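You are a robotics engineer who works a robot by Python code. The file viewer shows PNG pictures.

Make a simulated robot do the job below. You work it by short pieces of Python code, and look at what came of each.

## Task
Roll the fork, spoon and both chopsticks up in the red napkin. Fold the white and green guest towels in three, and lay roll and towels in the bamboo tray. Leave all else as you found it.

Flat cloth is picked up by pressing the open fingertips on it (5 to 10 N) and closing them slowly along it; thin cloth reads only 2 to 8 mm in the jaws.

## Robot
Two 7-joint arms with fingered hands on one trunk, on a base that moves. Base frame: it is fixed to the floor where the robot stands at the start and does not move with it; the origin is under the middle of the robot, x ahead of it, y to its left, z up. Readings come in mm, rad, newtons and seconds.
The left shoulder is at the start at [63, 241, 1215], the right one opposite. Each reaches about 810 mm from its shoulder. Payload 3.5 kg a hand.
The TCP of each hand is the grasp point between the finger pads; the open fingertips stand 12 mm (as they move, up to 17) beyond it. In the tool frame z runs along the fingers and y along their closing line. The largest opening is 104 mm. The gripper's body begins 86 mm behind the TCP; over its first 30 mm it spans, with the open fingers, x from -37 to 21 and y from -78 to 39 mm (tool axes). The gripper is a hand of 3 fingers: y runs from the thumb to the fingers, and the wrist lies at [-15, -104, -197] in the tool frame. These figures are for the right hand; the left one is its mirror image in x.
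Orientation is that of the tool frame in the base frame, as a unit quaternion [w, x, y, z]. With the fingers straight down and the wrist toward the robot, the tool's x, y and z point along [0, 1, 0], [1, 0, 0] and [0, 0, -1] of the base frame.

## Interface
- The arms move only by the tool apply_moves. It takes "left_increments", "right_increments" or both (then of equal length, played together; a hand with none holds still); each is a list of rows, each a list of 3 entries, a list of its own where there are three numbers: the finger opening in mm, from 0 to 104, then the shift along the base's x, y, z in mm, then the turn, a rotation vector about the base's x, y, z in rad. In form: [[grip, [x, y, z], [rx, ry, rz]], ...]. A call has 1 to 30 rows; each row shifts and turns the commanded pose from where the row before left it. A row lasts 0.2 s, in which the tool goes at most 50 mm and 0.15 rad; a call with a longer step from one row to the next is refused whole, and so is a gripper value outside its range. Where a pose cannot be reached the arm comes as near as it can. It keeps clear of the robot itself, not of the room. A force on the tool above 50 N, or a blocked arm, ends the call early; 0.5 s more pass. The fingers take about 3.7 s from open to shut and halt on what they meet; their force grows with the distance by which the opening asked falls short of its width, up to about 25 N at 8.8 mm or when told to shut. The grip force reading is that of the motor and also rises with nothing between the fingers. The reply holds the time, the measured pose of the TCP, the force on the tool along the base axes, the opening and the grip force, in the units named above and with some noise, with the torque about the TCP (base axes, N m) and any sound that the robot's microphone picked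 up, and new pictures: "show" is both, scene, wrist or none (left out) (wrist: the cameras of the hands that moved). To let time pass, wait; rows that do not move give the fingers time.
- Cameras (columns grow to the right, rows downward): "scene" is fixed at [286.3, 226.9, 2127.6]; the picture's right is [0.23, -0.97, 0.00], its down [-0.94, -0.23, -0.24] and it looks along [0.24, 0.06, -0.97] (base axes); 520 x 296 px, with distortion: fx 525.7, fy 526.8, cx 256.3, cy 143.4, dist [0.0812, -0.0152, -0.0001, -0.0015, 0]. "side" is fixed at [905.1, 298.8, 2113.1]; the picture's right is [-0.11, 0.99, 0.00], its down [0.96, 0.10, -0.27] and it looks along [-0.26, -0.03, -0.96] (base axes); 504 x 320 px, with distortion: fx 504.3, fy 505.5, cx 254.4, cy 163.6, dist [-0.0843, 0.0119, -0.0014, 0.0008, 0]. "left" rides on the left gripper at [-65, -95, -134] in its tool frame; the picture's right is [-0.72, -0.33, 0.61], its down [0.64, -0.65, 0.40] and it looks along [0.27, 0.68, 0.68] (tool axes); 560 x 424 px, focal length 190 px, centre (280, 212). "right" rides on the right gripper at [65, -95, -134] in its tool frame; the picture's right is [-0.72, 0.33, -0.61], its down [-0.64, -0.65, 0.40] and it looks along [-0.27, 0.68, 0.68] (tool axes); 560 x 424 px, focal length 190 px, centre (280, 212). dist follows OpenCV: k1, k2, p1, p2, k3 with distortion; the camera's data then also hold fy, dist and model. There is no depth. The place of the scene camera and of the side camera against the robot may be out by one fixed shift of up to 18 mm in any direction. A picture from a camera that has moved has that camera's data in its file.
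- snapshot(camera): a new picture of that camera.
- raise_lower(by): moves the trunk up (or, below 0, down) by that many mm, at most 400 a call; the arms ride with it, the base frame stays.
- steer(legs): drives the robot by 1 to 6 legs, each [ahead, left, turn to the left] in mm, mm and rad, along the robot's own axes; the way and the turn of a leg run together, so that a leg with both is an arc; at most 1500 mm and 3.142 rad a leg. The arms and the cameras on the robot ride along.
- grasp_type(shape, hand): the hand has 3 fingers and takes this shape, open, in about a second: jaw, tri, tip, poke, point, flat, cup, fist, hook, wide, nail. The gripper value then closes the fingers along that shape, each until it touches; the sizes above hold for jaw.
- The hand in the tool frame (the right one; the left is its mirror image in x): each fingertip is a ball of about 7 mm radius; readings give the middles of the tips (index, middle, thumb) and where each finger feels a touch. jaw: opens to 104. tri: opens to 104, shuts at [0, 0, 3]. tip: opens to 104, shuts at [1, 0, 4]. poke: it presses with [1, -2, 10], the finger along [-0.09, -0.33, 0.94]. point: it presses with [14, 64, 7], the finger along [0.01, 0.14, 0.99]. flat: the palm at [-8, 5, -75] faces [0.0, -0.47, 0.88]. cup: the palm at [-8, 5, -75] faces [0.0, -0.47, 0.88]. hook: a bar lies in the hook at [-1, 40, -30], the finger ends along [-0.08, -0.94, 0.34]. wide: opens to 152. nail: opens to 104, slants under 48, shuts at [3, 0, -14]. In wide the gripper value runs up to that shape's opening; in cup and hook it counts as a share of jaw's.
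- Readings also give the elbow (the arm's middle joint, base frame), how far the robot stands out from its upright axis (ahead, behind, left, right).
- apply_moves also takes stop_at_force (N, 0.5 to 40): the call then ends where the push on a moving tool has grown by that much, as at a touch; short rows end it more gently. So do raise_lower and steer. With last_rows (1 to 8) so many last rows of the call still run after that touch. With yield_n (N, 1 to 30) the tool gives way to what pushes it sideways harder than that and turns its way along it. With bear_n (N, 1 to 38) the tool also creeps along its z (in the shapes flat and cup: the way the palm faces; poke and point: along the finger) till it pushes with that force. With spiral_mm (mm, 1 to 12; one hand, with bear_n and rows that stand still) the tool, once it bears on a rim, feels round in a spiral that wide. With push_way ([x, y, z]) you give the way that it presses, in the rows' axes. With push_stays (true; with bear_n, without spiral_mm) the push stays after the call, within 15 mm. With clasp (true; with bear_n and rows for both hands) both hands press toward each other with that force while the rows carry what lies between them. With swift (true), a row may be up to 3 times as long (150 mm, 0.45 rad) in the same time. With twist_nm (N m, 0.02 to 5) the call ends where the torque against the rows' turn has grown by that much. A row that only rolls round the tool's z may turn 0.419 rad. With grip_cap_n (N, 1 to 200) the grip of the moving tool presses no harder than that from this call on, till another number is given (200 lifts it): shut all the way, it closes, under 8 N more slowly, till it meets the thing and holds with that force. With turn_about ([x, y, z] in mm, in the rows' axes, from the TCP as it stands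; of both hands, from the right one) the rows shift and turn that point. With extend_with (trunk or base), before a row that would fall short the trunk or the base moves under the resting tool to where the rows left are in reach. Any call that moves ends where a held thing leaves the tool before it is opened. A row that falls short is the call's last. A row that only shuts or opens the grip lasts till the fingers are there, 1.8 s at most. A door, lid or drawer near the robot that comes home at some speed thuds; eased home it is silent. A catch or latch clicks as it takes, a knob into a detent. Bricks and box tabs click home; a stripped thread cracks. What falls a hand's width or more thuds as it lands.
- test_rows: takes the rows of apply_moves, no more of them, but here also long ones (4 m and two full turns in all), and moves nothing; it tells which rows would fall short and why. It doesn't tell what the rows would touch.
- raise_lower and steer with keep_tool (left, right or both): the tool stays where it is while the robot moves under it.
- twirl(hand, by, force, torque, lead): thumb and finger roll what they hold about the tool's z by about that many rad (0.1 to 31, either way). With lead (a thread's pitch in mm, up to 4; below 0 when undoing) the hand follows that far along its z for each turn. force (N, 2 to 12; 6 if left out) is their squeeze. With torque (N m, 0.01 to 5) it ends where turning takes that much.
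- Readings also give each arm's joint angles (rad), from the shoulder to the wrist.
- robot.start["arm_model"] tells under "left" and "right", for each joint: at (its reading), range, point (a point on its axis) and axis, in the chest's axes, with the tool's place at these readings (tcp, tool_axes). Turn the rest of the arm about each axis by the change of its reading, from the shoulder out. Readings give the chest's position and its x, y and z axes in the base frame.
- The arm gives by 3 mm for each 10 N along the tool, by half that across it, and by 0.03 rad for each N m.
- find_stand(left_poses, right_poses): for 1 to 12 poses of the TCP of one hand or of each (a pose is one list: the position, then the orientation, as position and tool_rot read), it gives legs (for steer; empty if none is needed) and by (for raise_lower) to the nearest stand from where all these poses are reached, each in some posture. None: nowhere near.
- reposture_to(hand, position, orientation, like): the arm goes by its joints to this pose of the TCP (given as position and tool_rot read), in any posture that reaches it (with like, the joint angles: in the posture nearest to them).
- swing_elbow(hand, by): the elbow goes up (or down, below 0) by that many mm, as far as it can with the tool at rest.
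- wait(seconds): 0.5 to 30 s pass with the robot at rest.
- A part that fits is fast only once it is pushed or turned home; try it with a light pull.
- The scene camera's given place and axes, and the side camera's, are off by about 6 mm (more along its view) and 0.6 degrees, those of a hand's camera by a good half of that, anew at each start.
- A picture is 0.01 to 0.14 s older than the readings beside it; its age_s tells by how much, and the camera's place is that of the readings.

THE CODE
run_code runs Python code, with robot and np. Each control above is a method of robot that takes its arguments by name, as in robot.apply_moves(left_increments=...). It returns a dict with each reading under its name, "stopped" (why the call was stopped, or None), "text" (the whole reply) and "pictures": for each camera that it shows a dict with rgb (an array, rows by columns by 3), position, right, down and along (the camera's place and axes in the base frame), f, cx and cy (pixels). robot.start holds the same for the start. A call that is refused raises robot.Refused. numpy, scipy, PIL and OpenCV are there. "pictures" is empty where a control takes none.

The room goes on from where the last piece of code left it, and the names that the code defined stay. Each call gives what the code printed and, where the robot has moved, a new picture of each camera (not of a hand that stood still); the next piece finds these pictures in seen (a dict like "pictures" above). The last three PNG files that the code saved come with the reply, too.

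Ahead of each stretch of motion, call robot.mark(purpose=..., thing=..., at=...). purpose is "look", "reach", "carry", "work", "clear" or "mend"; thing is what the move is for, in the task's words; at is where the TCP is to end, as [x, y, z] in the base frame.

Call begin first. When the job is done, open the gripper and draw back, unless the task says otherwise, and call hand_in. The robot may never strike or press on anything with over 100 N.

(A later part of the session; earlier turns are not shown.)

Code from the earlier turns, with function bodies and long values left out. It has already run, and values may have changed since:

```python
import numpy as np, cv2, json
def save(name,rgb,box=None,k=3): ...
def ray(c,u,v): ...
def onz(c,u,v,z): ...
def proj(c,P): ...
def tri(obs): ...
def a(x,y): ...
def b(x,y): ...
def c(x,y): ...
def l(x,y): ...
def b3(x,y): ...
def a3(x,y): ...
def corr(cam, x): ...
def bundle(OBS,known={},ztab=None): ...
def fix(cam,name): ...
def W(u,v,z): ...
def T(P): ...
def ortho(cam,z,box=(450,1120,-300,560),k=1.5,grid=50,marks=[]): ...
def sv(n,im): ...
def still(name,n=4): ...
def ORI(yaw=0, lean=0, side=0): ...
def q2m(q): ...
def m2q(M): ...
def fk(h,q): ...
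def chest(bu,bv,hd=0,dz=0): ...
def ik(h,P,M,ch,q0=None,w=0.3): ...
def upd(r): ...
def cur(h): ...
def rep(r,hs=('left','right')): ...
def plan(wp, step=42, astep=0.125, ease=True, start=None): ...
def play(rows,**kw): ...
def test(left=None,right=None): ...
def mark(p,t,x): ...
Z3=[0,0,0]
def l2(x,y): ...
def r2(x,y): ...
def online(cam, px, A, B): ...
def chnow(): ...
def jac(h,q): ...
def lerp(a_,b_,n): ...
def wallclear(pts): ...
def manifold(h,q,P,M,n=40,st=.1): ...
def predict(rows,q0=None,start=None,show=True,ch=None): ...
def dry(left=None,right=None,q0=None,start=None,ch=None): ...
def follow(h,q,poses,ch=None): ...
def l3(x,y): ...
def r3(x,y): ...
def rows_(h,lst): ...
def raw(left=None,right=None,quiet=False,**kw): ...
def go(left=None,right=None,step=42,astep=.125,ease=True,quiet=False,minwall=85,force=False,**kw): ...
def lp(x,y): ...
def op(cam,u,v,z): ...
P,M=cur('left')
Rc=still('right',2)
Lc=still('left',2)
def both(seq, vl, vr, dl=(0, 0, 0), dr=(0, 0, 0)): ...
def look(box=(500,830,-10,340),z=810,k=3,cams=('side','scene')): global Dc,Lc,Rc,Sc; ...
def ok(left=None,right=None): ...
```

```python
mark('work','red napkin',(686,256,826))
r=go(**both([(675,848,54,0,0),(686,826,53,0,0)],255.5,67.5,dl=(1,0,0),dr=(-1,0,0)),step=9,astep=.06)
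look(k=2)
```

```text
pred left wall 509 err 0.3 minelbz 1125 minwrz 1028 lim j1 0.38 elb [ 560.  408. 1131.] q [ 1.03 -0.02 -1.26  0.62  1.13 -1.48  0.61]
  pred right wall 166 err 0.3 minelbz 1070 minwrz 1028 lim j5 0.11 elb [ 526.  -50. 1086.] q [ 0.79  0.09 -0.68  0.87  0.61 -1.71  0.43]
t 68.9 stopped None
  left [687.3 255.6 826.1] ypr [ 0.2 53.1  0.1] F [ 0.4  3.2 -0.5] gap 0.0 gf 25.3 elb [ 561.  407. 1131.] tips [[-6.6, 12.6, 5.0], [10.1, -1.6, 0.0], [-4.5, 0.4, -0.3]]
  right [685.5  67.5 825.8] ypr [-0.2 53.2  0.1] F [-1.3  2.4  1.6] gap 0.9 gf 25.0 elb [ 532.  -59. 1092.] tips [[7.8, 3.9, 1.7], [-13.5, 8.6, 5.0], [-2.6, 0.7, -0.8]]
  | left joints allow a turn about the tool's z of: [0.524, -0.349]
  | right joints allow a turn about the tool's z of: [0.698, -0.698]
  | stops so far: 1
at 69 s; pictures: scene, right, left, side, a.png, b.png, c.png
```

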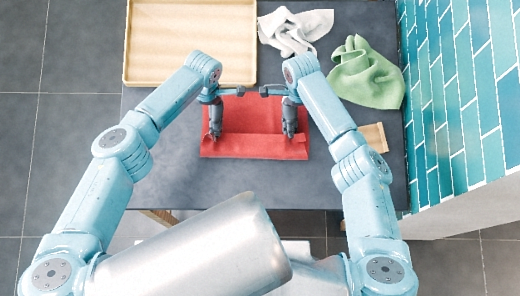

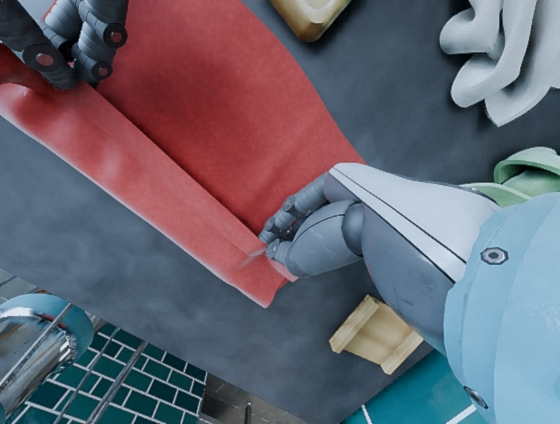

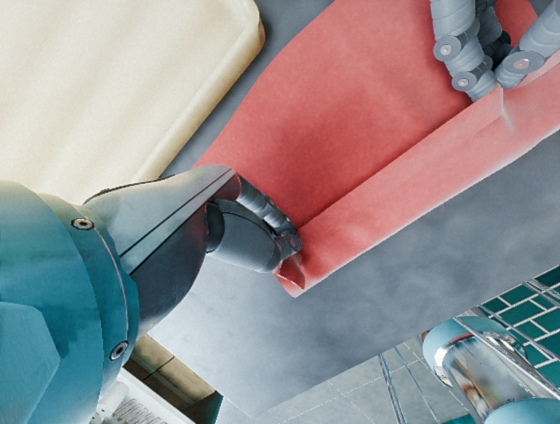

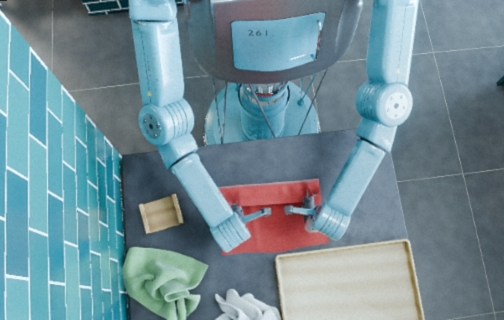

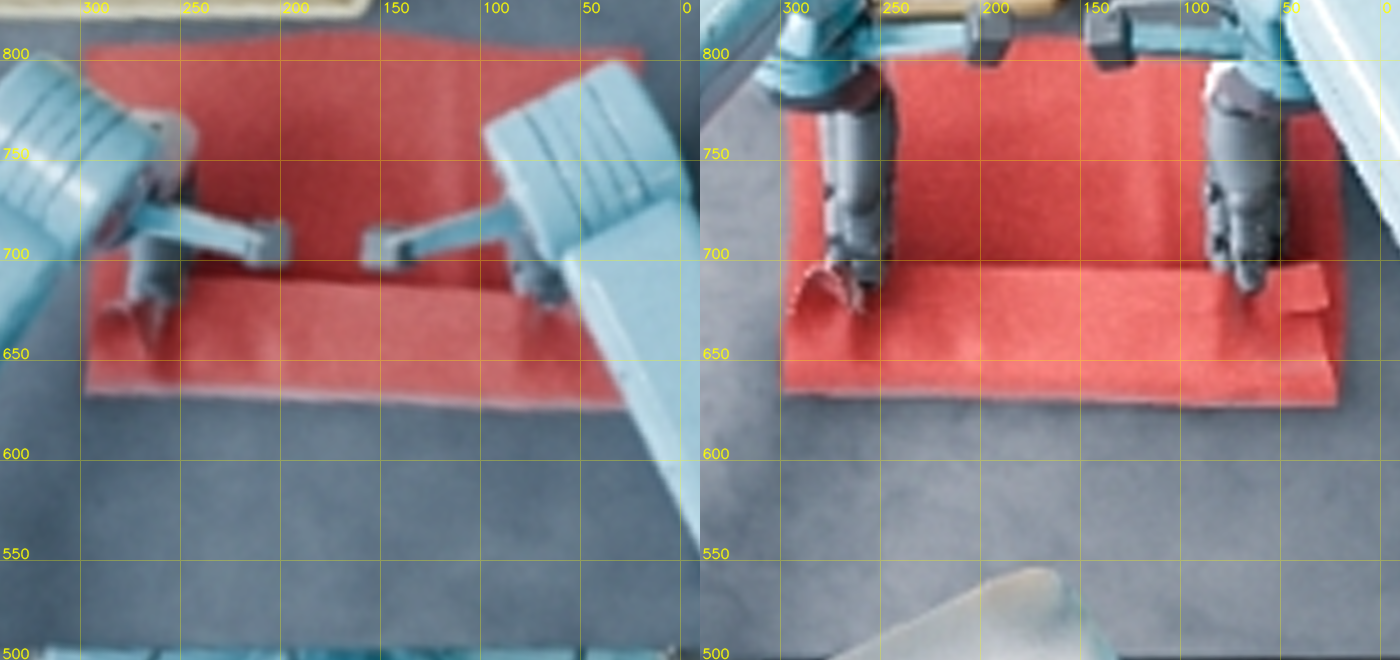

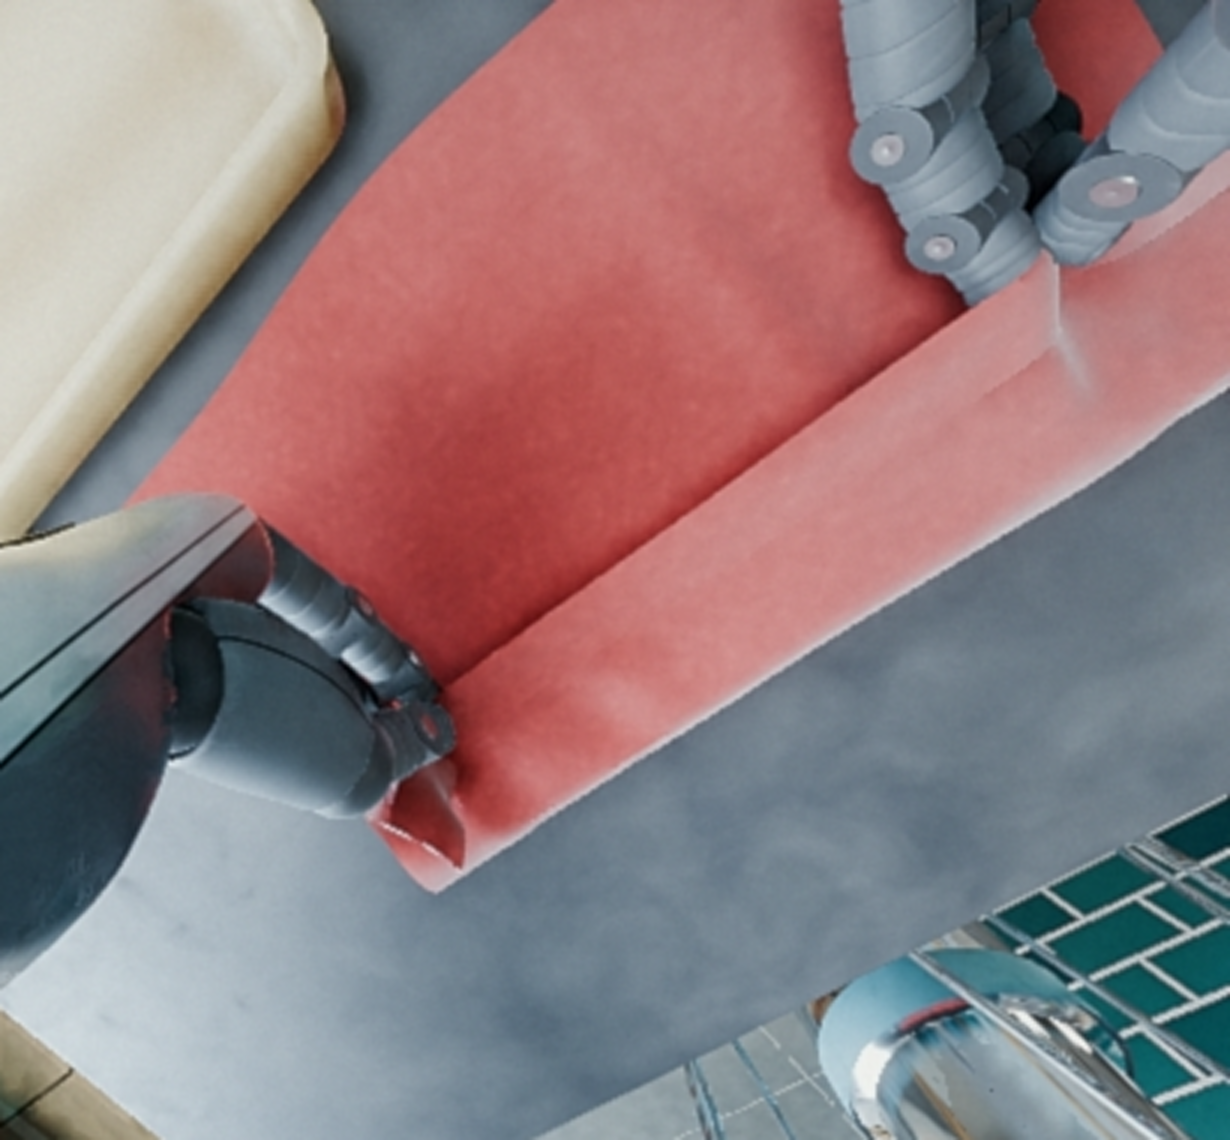

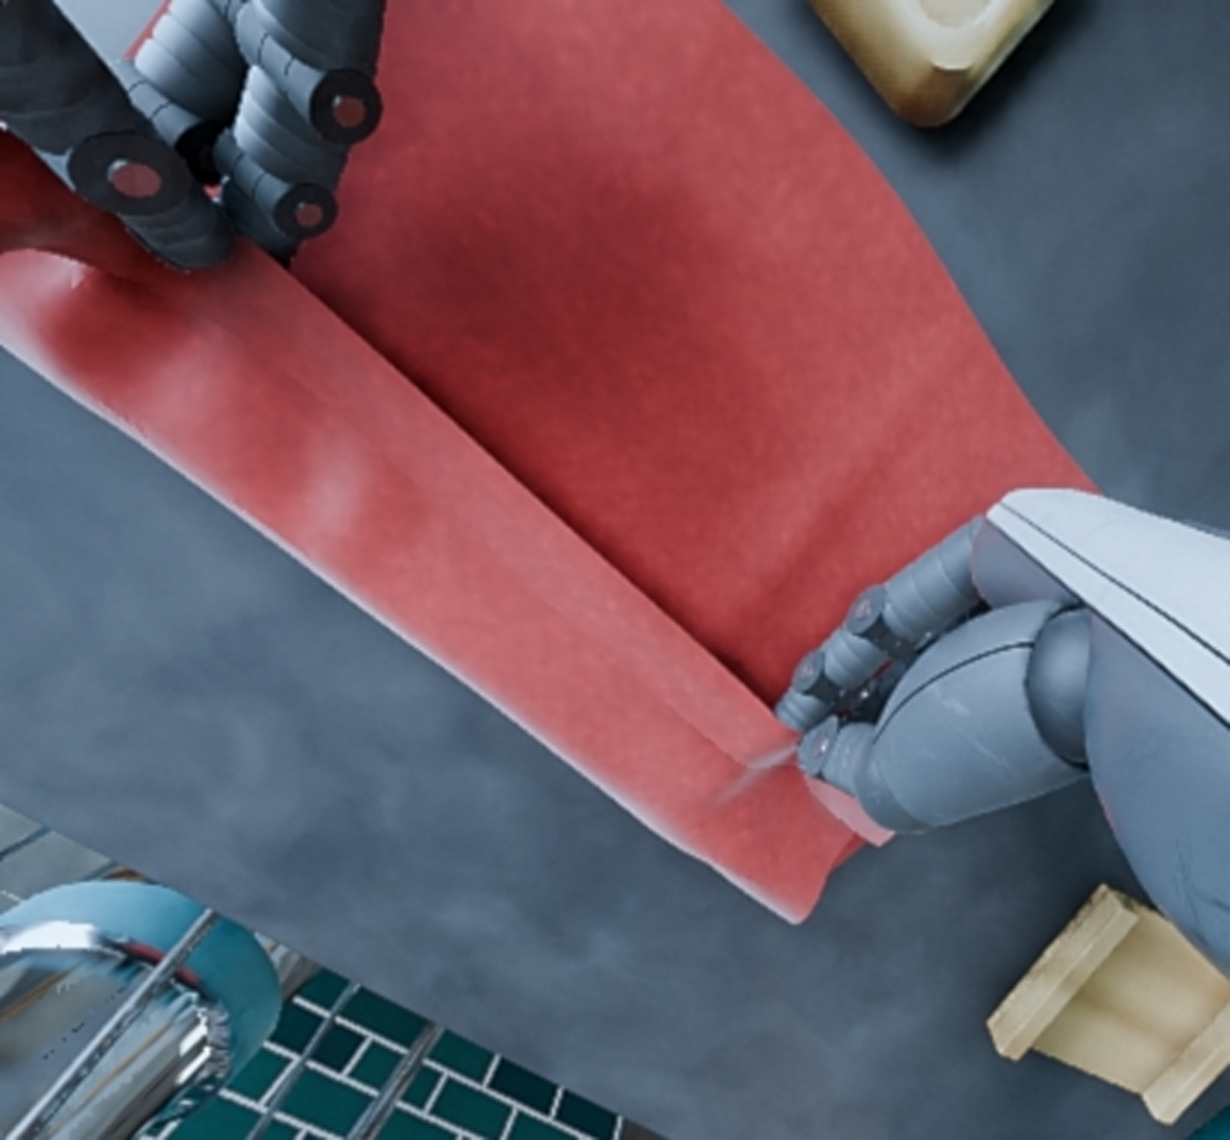

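```python
mark('clear','red napkin',(712,256,850))
r=raw(left=[(16,(0,0,1)),(16,Z3)],right=[(16,(0,0,1)),(16,Z3)],quiet=True)
r=go(**both([(702,829,44,0,18),(716,845,33,0,24),(700,868,15,4,50)],255.5,67.5),step=12,astep=.09)
look(k=2)
```

```text
pred left wall 509 err 0.0 minelbz 1114 minwrz 1033 lim j1 0.42 elb [ 531.  536. 1114.] q [ 0.93  0.41 -1.38  1.67  0.58 -1.34  1.29]
  pred right wall 94 err 0.0 minelbz 1053 minwrz 1034 lim j5 0.35 elb [ 449. -153. 1053.] q [ 0.52  0.45 -0.8   1.78  0.4  -1.46  0.85]
t 72.3 stopped None
  left [700.2 255.5 867.9] ypr [-0.2 15.1 -3.7] F [0.8 1.9 0.1] gap 47.9 gf 0.1 elb [ 531.  535. 1113.] tips [[-6.2, 31.8, 4.3], [11.1, 32.3, 4.0], [0.5, -33.0, 2.7]]
  right [699.7  68.  868. ] ypr [-0.1 15.1  4.2] F [ 0.1 -0.3  0.1] gap 46.7 gf 0.0 elb [ 447. -152. 1051.] tips [[6.6, 31.8, 4.3], [-11.4, 31.6, 4.0], [0.4, -33.1, 2.6]]
  | left joints allow a turn about the tool's z of: [2.094, -1.745]
  | right joints allow a turn about the tool's z of: [0.873, -2.269]
  | stops so far: 1
at 72 s; pictures: scene, right, left, side, a.png, b.png, c.png
```

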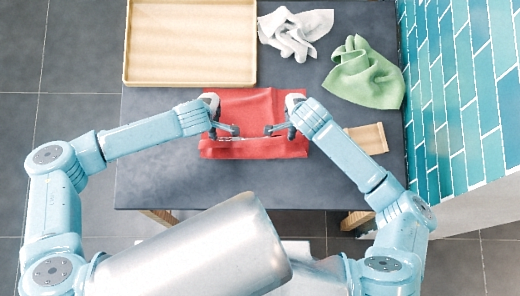

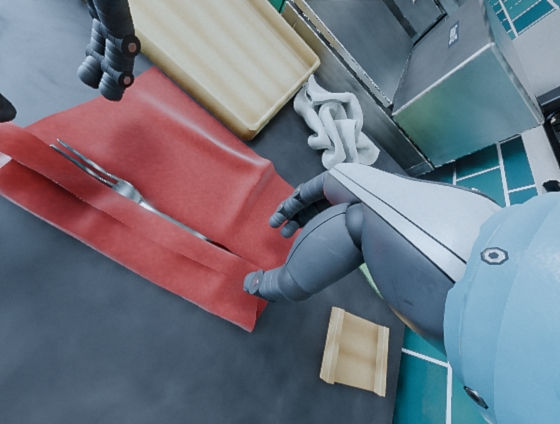

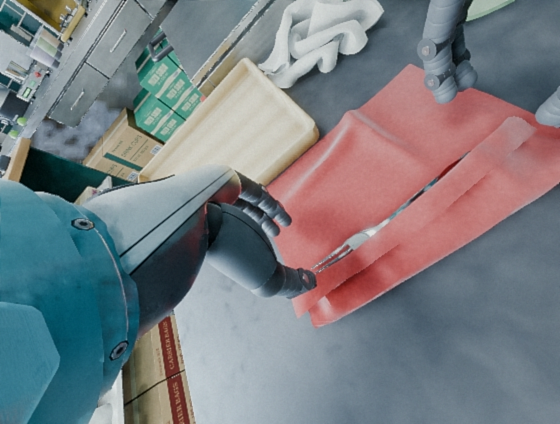

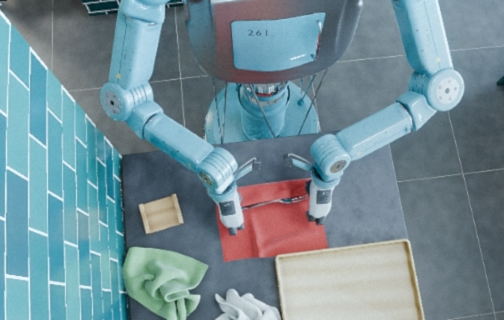

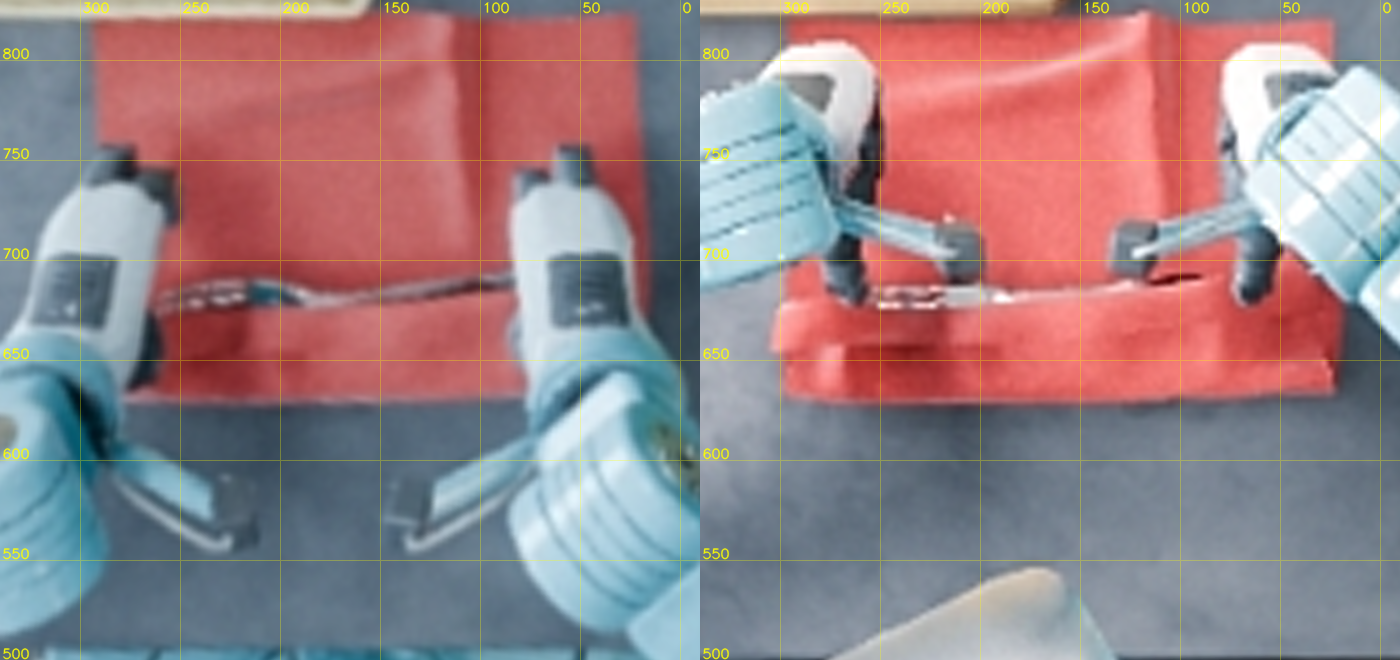

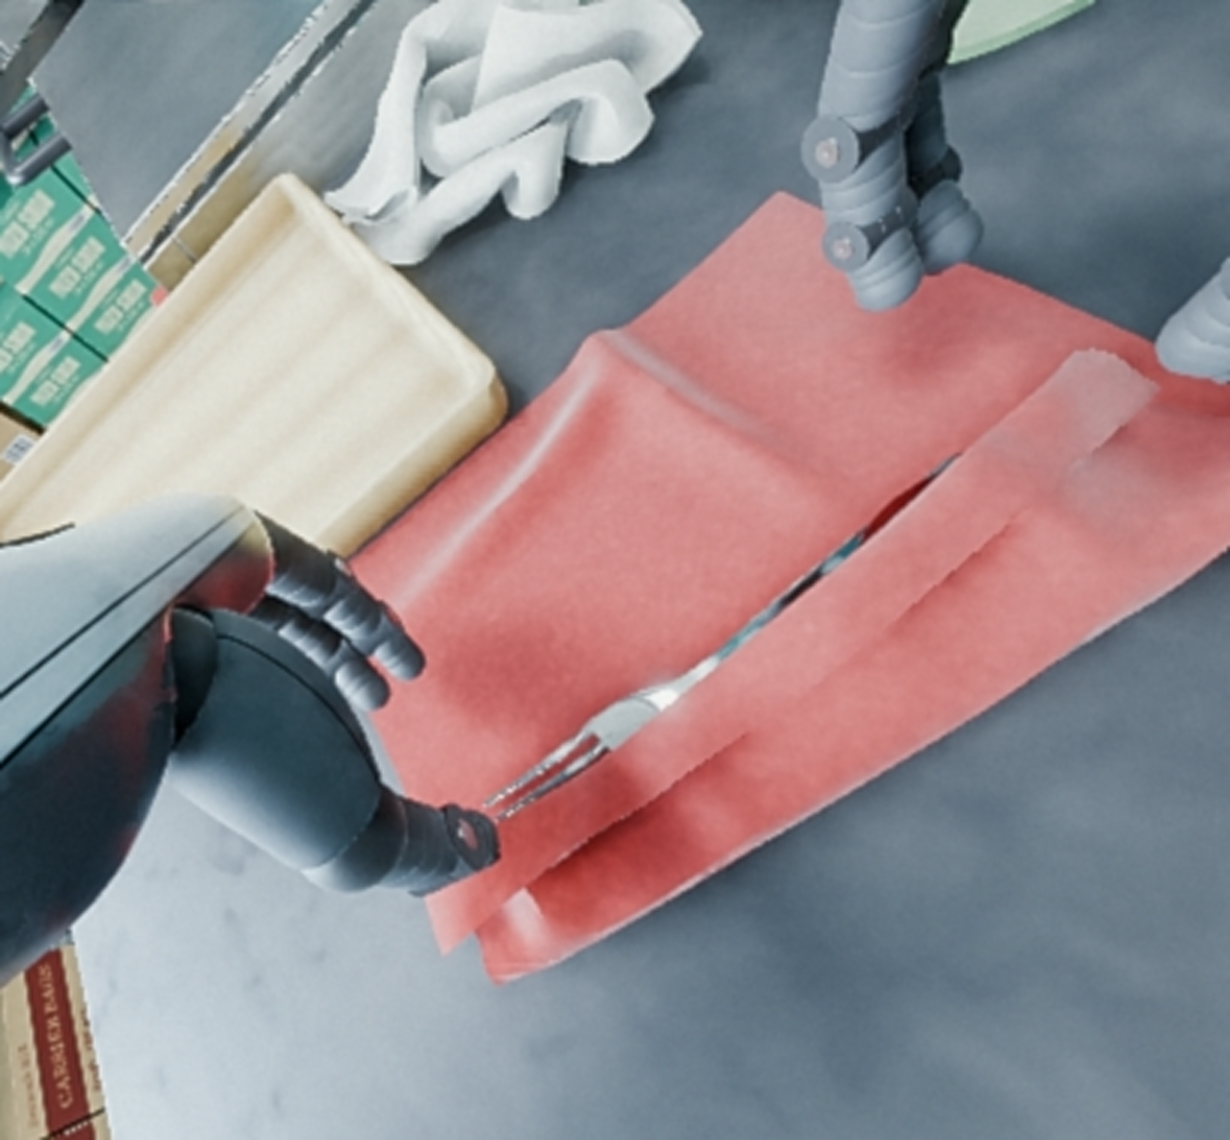

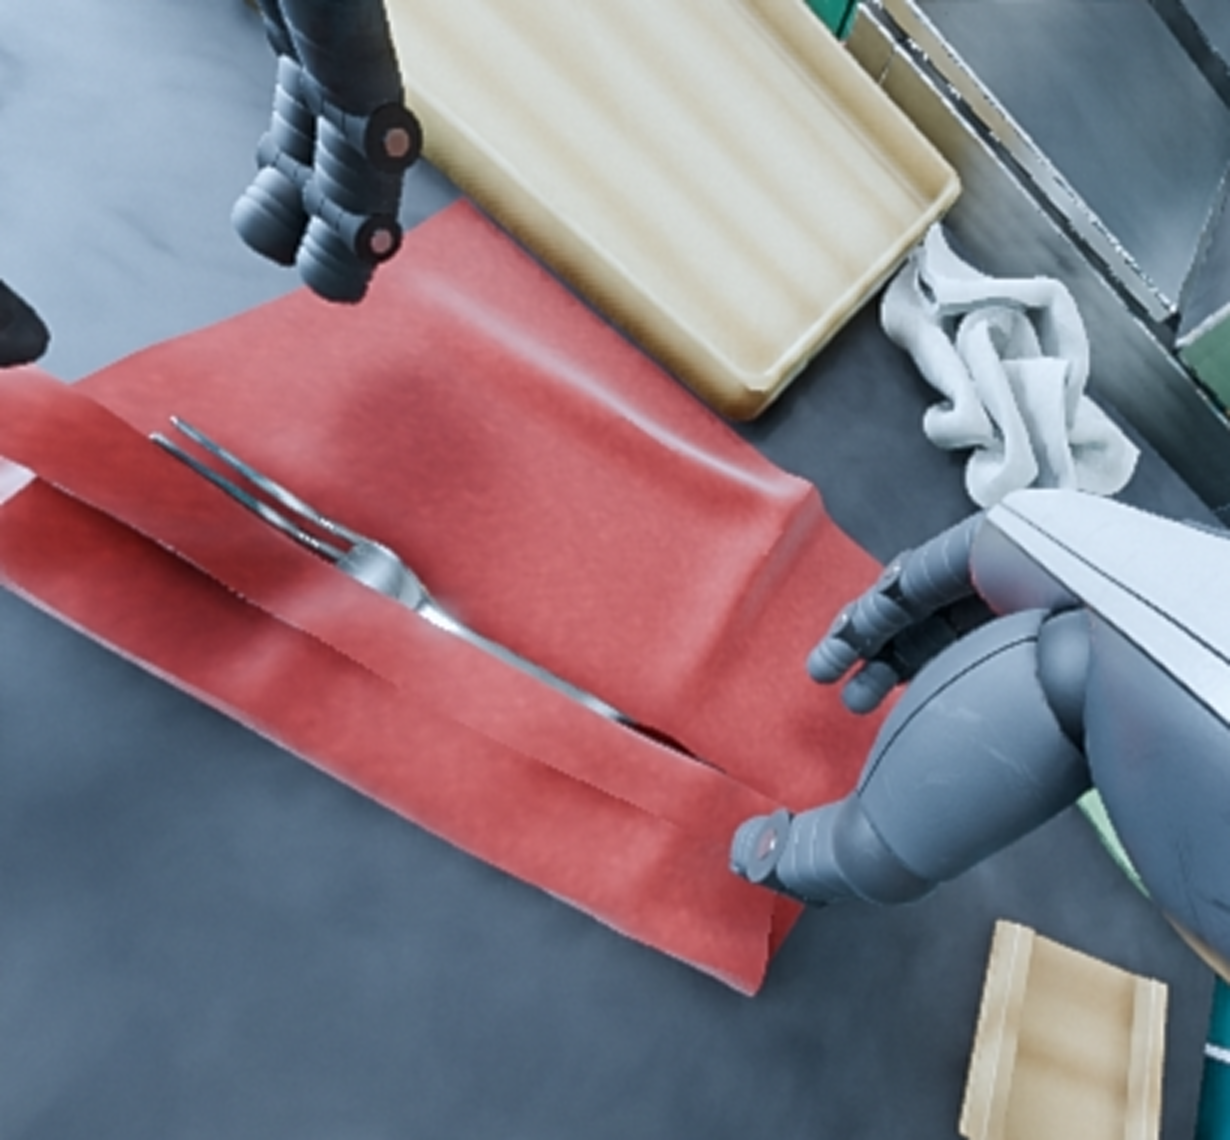

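```python
from scipy.ndimage import gaussian_filter, uniform_filter, median_filter
import matplotlib; matplotlib.use('Agg'); import matplotlib.pyplot as plt
def sweep(cams,box,zs,k=1.,sig=4):
    sc=[]
    for z in zs:
        G=[]
        for c_ in cams:
            im=ortho(c_,z,box,k,0).astype(np.float32);g=np.log(im.mean(2)+8)
            g=gaussian_filter(g,.6*k)-gaussian_filter(g,3*k);G.append(g)
        t=0;n=0
        for i in range(len(G)):
            for j in range(i):
                a_,b_=G[i],G[j]
                t=t+gaussian_filter(a_*b_,sig*k)/np.sqrt(gaussian_filter(a_*a_,sig*k)*gaussian_filter(b_*b_,sig*k)+1e-12);n+=1
        sc.append(t/n)
    sc=gaussian_filter(np.array(sc),(.7,0,0));return np.array(zs)[sc.argmax(0)],sc.max(0)
def showh(H,C,box,name='a.png',thr=.35,vmin=800,vmax=840):
    fig,ax=plt.subplots(figsize=(13,13*(box[1]-box[0])/(box[3]-box[2])+1))
    m=ax.imshow(np.ma.masked_where(C<thr,H),extent=(box[3],box[2],box[0],box[1]),cmap='turbo',vmin=vmin,vmax=vmax);plt.colorbar(m,ax=ax,orientation='horizontal',fraction=.05,pad=.06);ax.grid(alpha=.3);fig.tight_layout();fig.savefig(name,dpi=95);plt.close(fig)
Lc=still('left',8);Rc=still('right',8)
box=(610,730,0,320)
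H,C=sweep([Lc,Rc],box,np.arange(798,846,1.),1.5,3.5);showh(H,C,box)
sv('b.png',np.vstack([ortho(c_,820,box,4,25) for c_ in(Lc,Rc)]))
P,M=cur('left')
for nm,px in(('dip',(385,240)),('pip',(398,140))):
    p,r_=ray(Rc,px[0]/3,px[1]/3);pl=M.T@(p-P);rl=M.T@r_;print(nm,pl+rl*(-14-pl[0])/rl[0])
```

```text
Traceback (most recent call last):
  File "code47", line 3, in <module>
    import matplotlib; matplotlib.use('Agg'); import matplotlib.pyplot as plt
    ^^^^^^^^^^^^^^^^^
ModuleNotFoundError: No module named 'matplotlib'
at 72 s; pictures: none, as the robot has not moved
```

```python
from scipy.ndimage import gaussian_filter, uniform_filter, median_filter
def sweep(cams,box,zs,k=1.,sig=4):
    sc=[]
    for z in zs:
        G=[]
        for c_ in cams:
            im=ortho(c_,z,box,k,0).astype(np.float32);g=np.log(im.mean(2)+8)
            g=gaussian_filter(g,.6*k)-gaussian_filter(g,3*k);G.append(g)
        t=0;n=0
        for i in range(len(G)):
            for j in range(i):
                a_,b_=G[i],G[j]
                t=t+gaussian_filter(a_*b_,sig*k)/np.sqrt(gaussian_filter(a_*a_,sig*k)*gaussian_filter(b_*b_,sig*k)+1e-12);n+=1
        sc.append(t/n)
    sc=gaussian_filter(np.array(sc),(.7,0,0));return np.array(zs)[sc.argmax(0)],sc.max(0)
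def showh(H,C,box,name='a.png',thr=.35,vmin=800,vmax=840,k=4,grid=25):
    col=cv2.applyColorMap(np.clip((H-vmin)/(vmax-vmin)*255,0,255).astype(np.uint8),cv2.COLORMAP_TURBO)[...,::-1].copy();col[C<thr]=128
    u0,u1,v0,v1=box;im=cv2.resize(col,(int((v1-v0)*k),int((u1-u0)*k)),interpolation=cv2.INTER_NEAREST)
    for u in range(int(np.ceil(u0/grid))*grid,int(u1)+1,grid):
        y=int((u1-u)*k);cv2.line(im,(0,y),(im.shape[1],y),(255,255,255),1);cv2.putText(im,str(u),(2,y-2),0,.45,(255,255,255),1)
    for v in range(int(np.ceil(v0/grid))*grid,int(v1)+1,grid):
        x=int((v1-v)*k);cv2.line(im,(x,0),(x,im.shape[0]),(255,255,255),1);cv2.putText(im,str(v),(x+2,12),0,.45,(255,255,255),1)
    bar=cv2.applyColorMap(np.tile(np.linspace(0,255,im.shape[1]).astype(np.uint8),(24,1)),cv2.COLORMAP_TURBO)[...,::-1].copy()
    for f in np.linspace(0,.9,10): cv2.putText(bar,'|%d'%(vmin+f*(vmax-vmin)),(int(f*im.shape[1]),17),0,.5,(255,255,255),1)
    sv(name,np.vstack([im,bar]))
Lc=still('left',8);Rc=still('right',8)
box=(610,730,0,320)
H,C=sweep([Lc,Rc],box,np.arange(798,846,1.),1.5,3.5);showh(H,C,box)
sv('b.png',np.vstack([ortho(c_,820,box,4,25) for c_ in(Lc,Rc)]))
P,M=cur('left')
for nm,px in(('dip',(385,240)),('pip',(398,140))):
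    p,r_=ray(Rc,px[0]/3,px[1]/3);pl=M.T@(p-P);rl=M.T@r_;print(nm,pl+rl*(-14-pl[0])/rl[0])
```

```text
dip [-14.    40.69 -10.79]
pip [-14.    45.57 -34.77]
at 72 s; pictures: a.png, b.png
```

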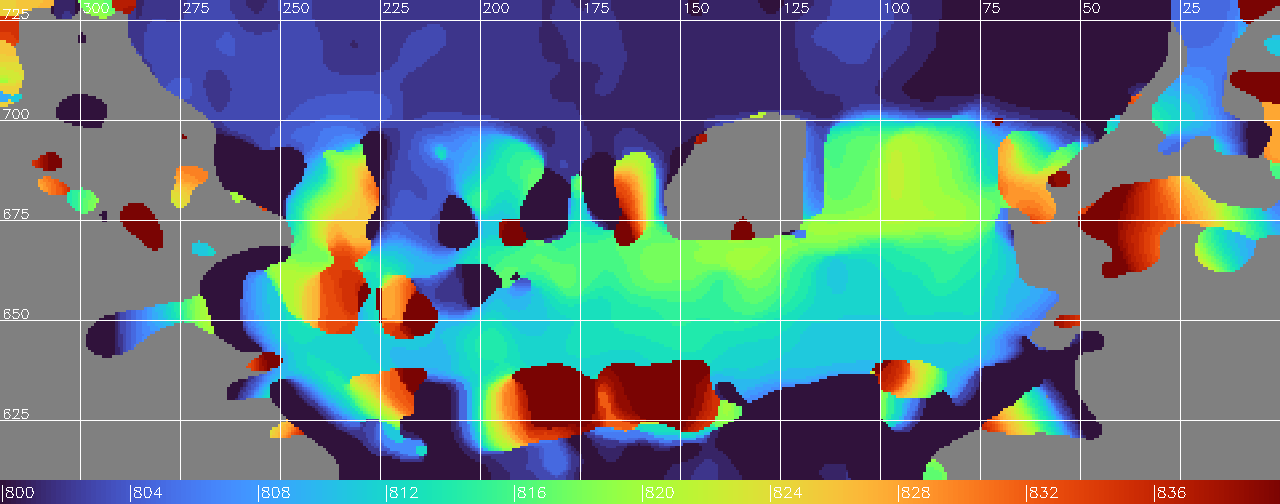

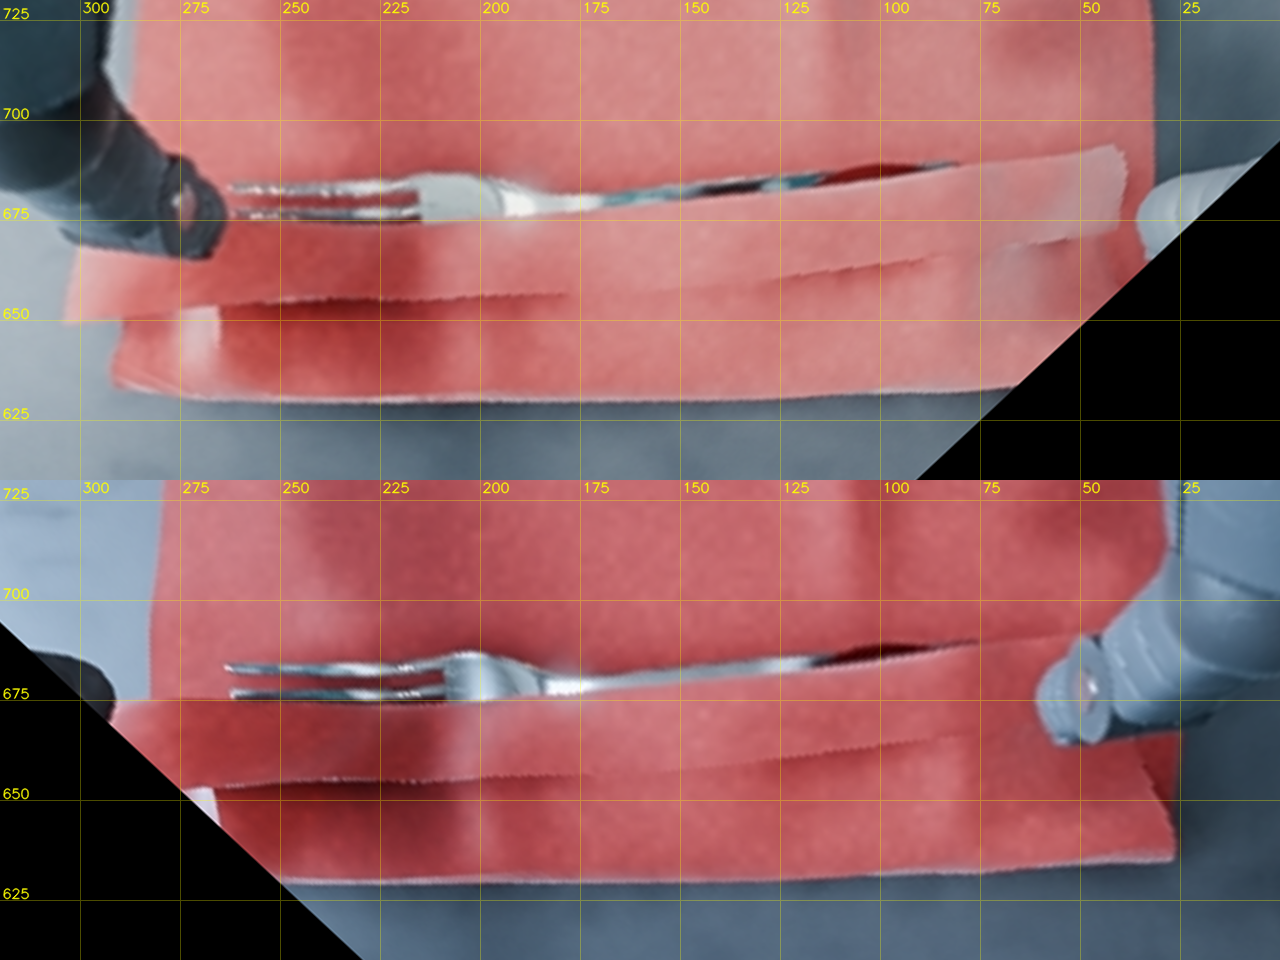

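```python
def zoom(c_,P,half=45,out=600):
    u,v=proj(c_,W(*P));x0=int(round(u))-half;y0=int(round(v))-half
    im=cv2.copyMakeBorder(c_['rgb'],300,300,300,300,cv2.BORDER_CONSTANT)[y0+300:y0+300+2*half,x0+300:x0+300+2*half]
    return cv2.resize(im,(out,out),interpolation=cv2.INTER_CUBIC),(x0,y0,out/(2*half))
Sc=still('scene',6);Dc=still('side',6)
def enh(im): 
    g=im.astype(np.float32);m=gaussian_filter(g,(12,12,0));return np.clip(m+(g-m)*2.2,0,255).astype(np.uint8)
z1=[zoom(Lc,(665,45,820),45),zoom(Rc,(665,45,820),45),zoom(Sc,(665,45,820),20),zoom(Dc,(665,45,820),20)]
sv('a.png',np.vstack([np.hstack([enh(z1[0][0]),enh(z1[1][0])]),np.hstack([enh(z1[2][0]),enh(z1[3][0])])]))
z2=[zoom(Lc,(660,280,820),45),zoom(Rc,(660,280,820),45),zoom(Sc,(660,280,820),20),zoom(Dc,(660,280,820),20)]
sv('b.png',np.vstack([np.hstack([enh(z2[0][0]),enh(z2[1][0])]),np.hstack([enh(z2[2][0]),enh(z2[3][0])])]))
print([z[1] for z in z1],[z[1] for z in z2])
for le in(-15,-25,-35,-45): print(le,ok(**both([(655,825,le,0,30)],278,48)))
```

```text
[(497, 93, 6.666666666666667), (207, 248, 6.666666666666667), (278, 124, 15.0), (206, 180, 15.0)] [(265, 251, 6.666666666666667), (-41, 96, 6.666666666666667), (187, 125, 15.0), (294, 168, 15.0)]
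-15 (True, 'every row is in reach\nleft fingertips at the last pose, as now bent (base frame): [[606.0, 423.0, 829.0], [602.0, 439.0, 829.0], [543.0, 414.0, 813.0]]\nright fingertips at the last pose, as now bent (base frame): [[656.0, 210.0, 8')
-25 (True, 'every row is in reach\nleft fingertips at the last pose, as now bent (base frame): [[605.0, 422.0, 835.0], [601.0, 439.0, 835.0], [546.0, 414.0, 808.0]]\nright fingertips at the last pose, as now bent (base frame): [[655.0, 210.0, 8')
-35 (True, 'every row is in reach\nleft fingertips at the last pose, as now bent (base frame): [[602.0, 422.0, 840.0], [598.0, 438.0, 840.0], [548.0, 415.0, 803.0]]\nright fingertips at the last pose, as now bent (base frame): [[653.0, 210.0, 8')
-45 (True, 'every row is in reach\nleft fingertips at the last pose, as now bent (base frame): [[599.0, 421.0, 845.0], [595.0, 438.0, 845.0], [553.0, 416.0, 799.0]]\nright fingertips at the last pose, as now bent (base frame): [[650.0, 209.0, 8')
at 72 s; pictures: scene, side, a.png, b.png
```

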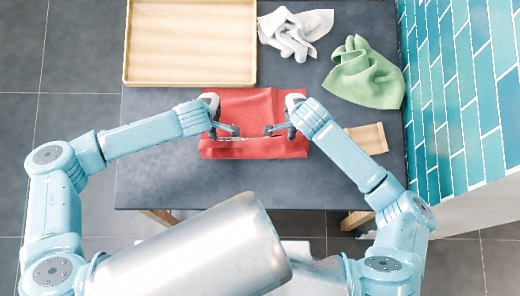

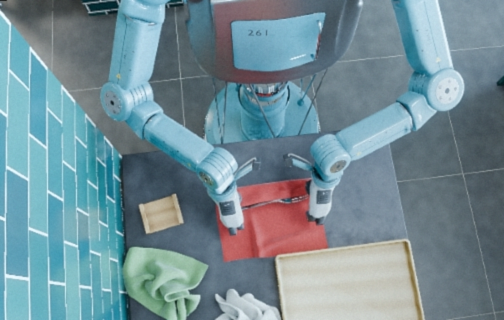

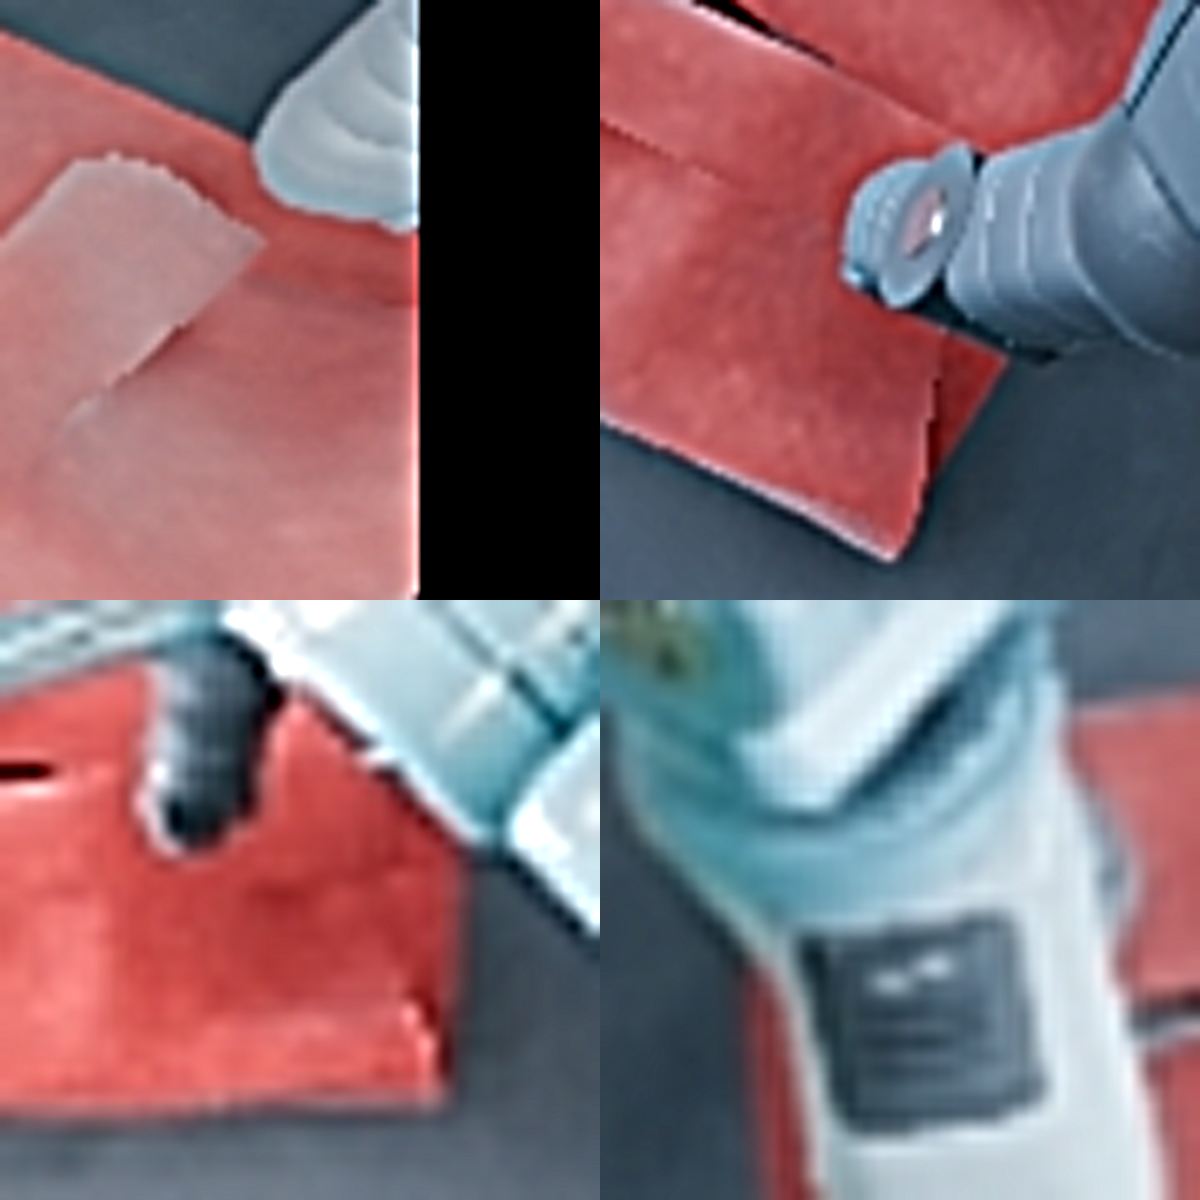

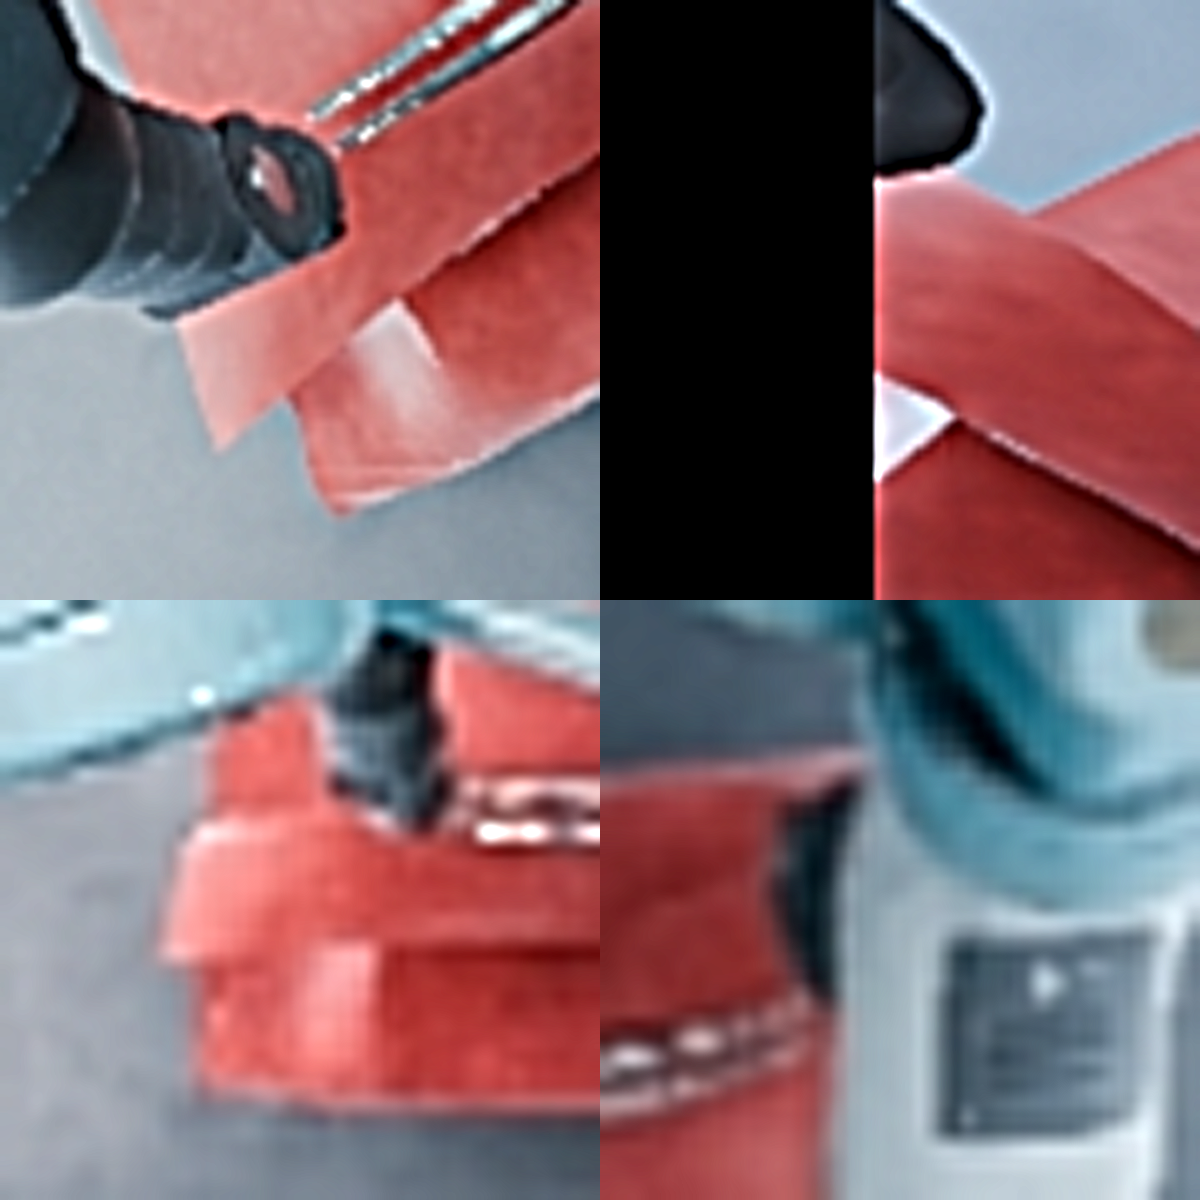

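```python
mark('mend','red napkin',(667,238,835))
r=go(left=[((668,240,858),(0,-15,-10),36),((666,238,835),(0,-25,-12),36)],right=[((676,105,858),(0,-15,10),36),((674,112,836),(0,-25,12),36)],step=16,astep=.11)
look(box=(600,760,0,330),z=818,k=2)
```

```text
pred left wall 522 err 0.0 minelbz 1089 minwrz 963 lim j3 0.59 elb [ 506.  543. 1089.] q [ 0.86  0.43 -1.94  1.79 -0.5  -1.35  2.11]
  pred right wall 98 err 0.1 minelbz 1023 minwrz 964 lim j3 0.52 elb [ 342. -167. 1023.] q [ 0.13  0.52 -0.98  1.85 -0.7  -0.84  1.5 ]
t 74.5 stopped None
  left [665.1 238.2 835.5] ypr [  0.2 -25.1 -12.3] F [ 0.4 -1.3  0.7] gap 34.0 gf 0.1 elb [ 448.  556. 1053.] tips [[-6.2, 25.5, 4.5], [11.7, 24.4, 4.1], [0.2, -25.1, 3.3]]
  right [674.1 111.6 835.1] ypr [  0.  -24.7  12. ] F [ 0.4 -0.8 -0.2] gap 35.7 gf 0.0 elb [ 319. -151. 1014.] tips [[5.4, 25.4, 4.4], [-10.9, 24.9, 3.4], [-0.1, -24.5, 3.6]]
  | left joints allow a turn about the tool's z of: [5.76, -1.745]
  | right joints allow a turn about the tool's z of: [0.873, -5.585]
  | stops so far: 1
at 74 s; pictures: scene, right, left, side, a.png, b.png, c.png
```

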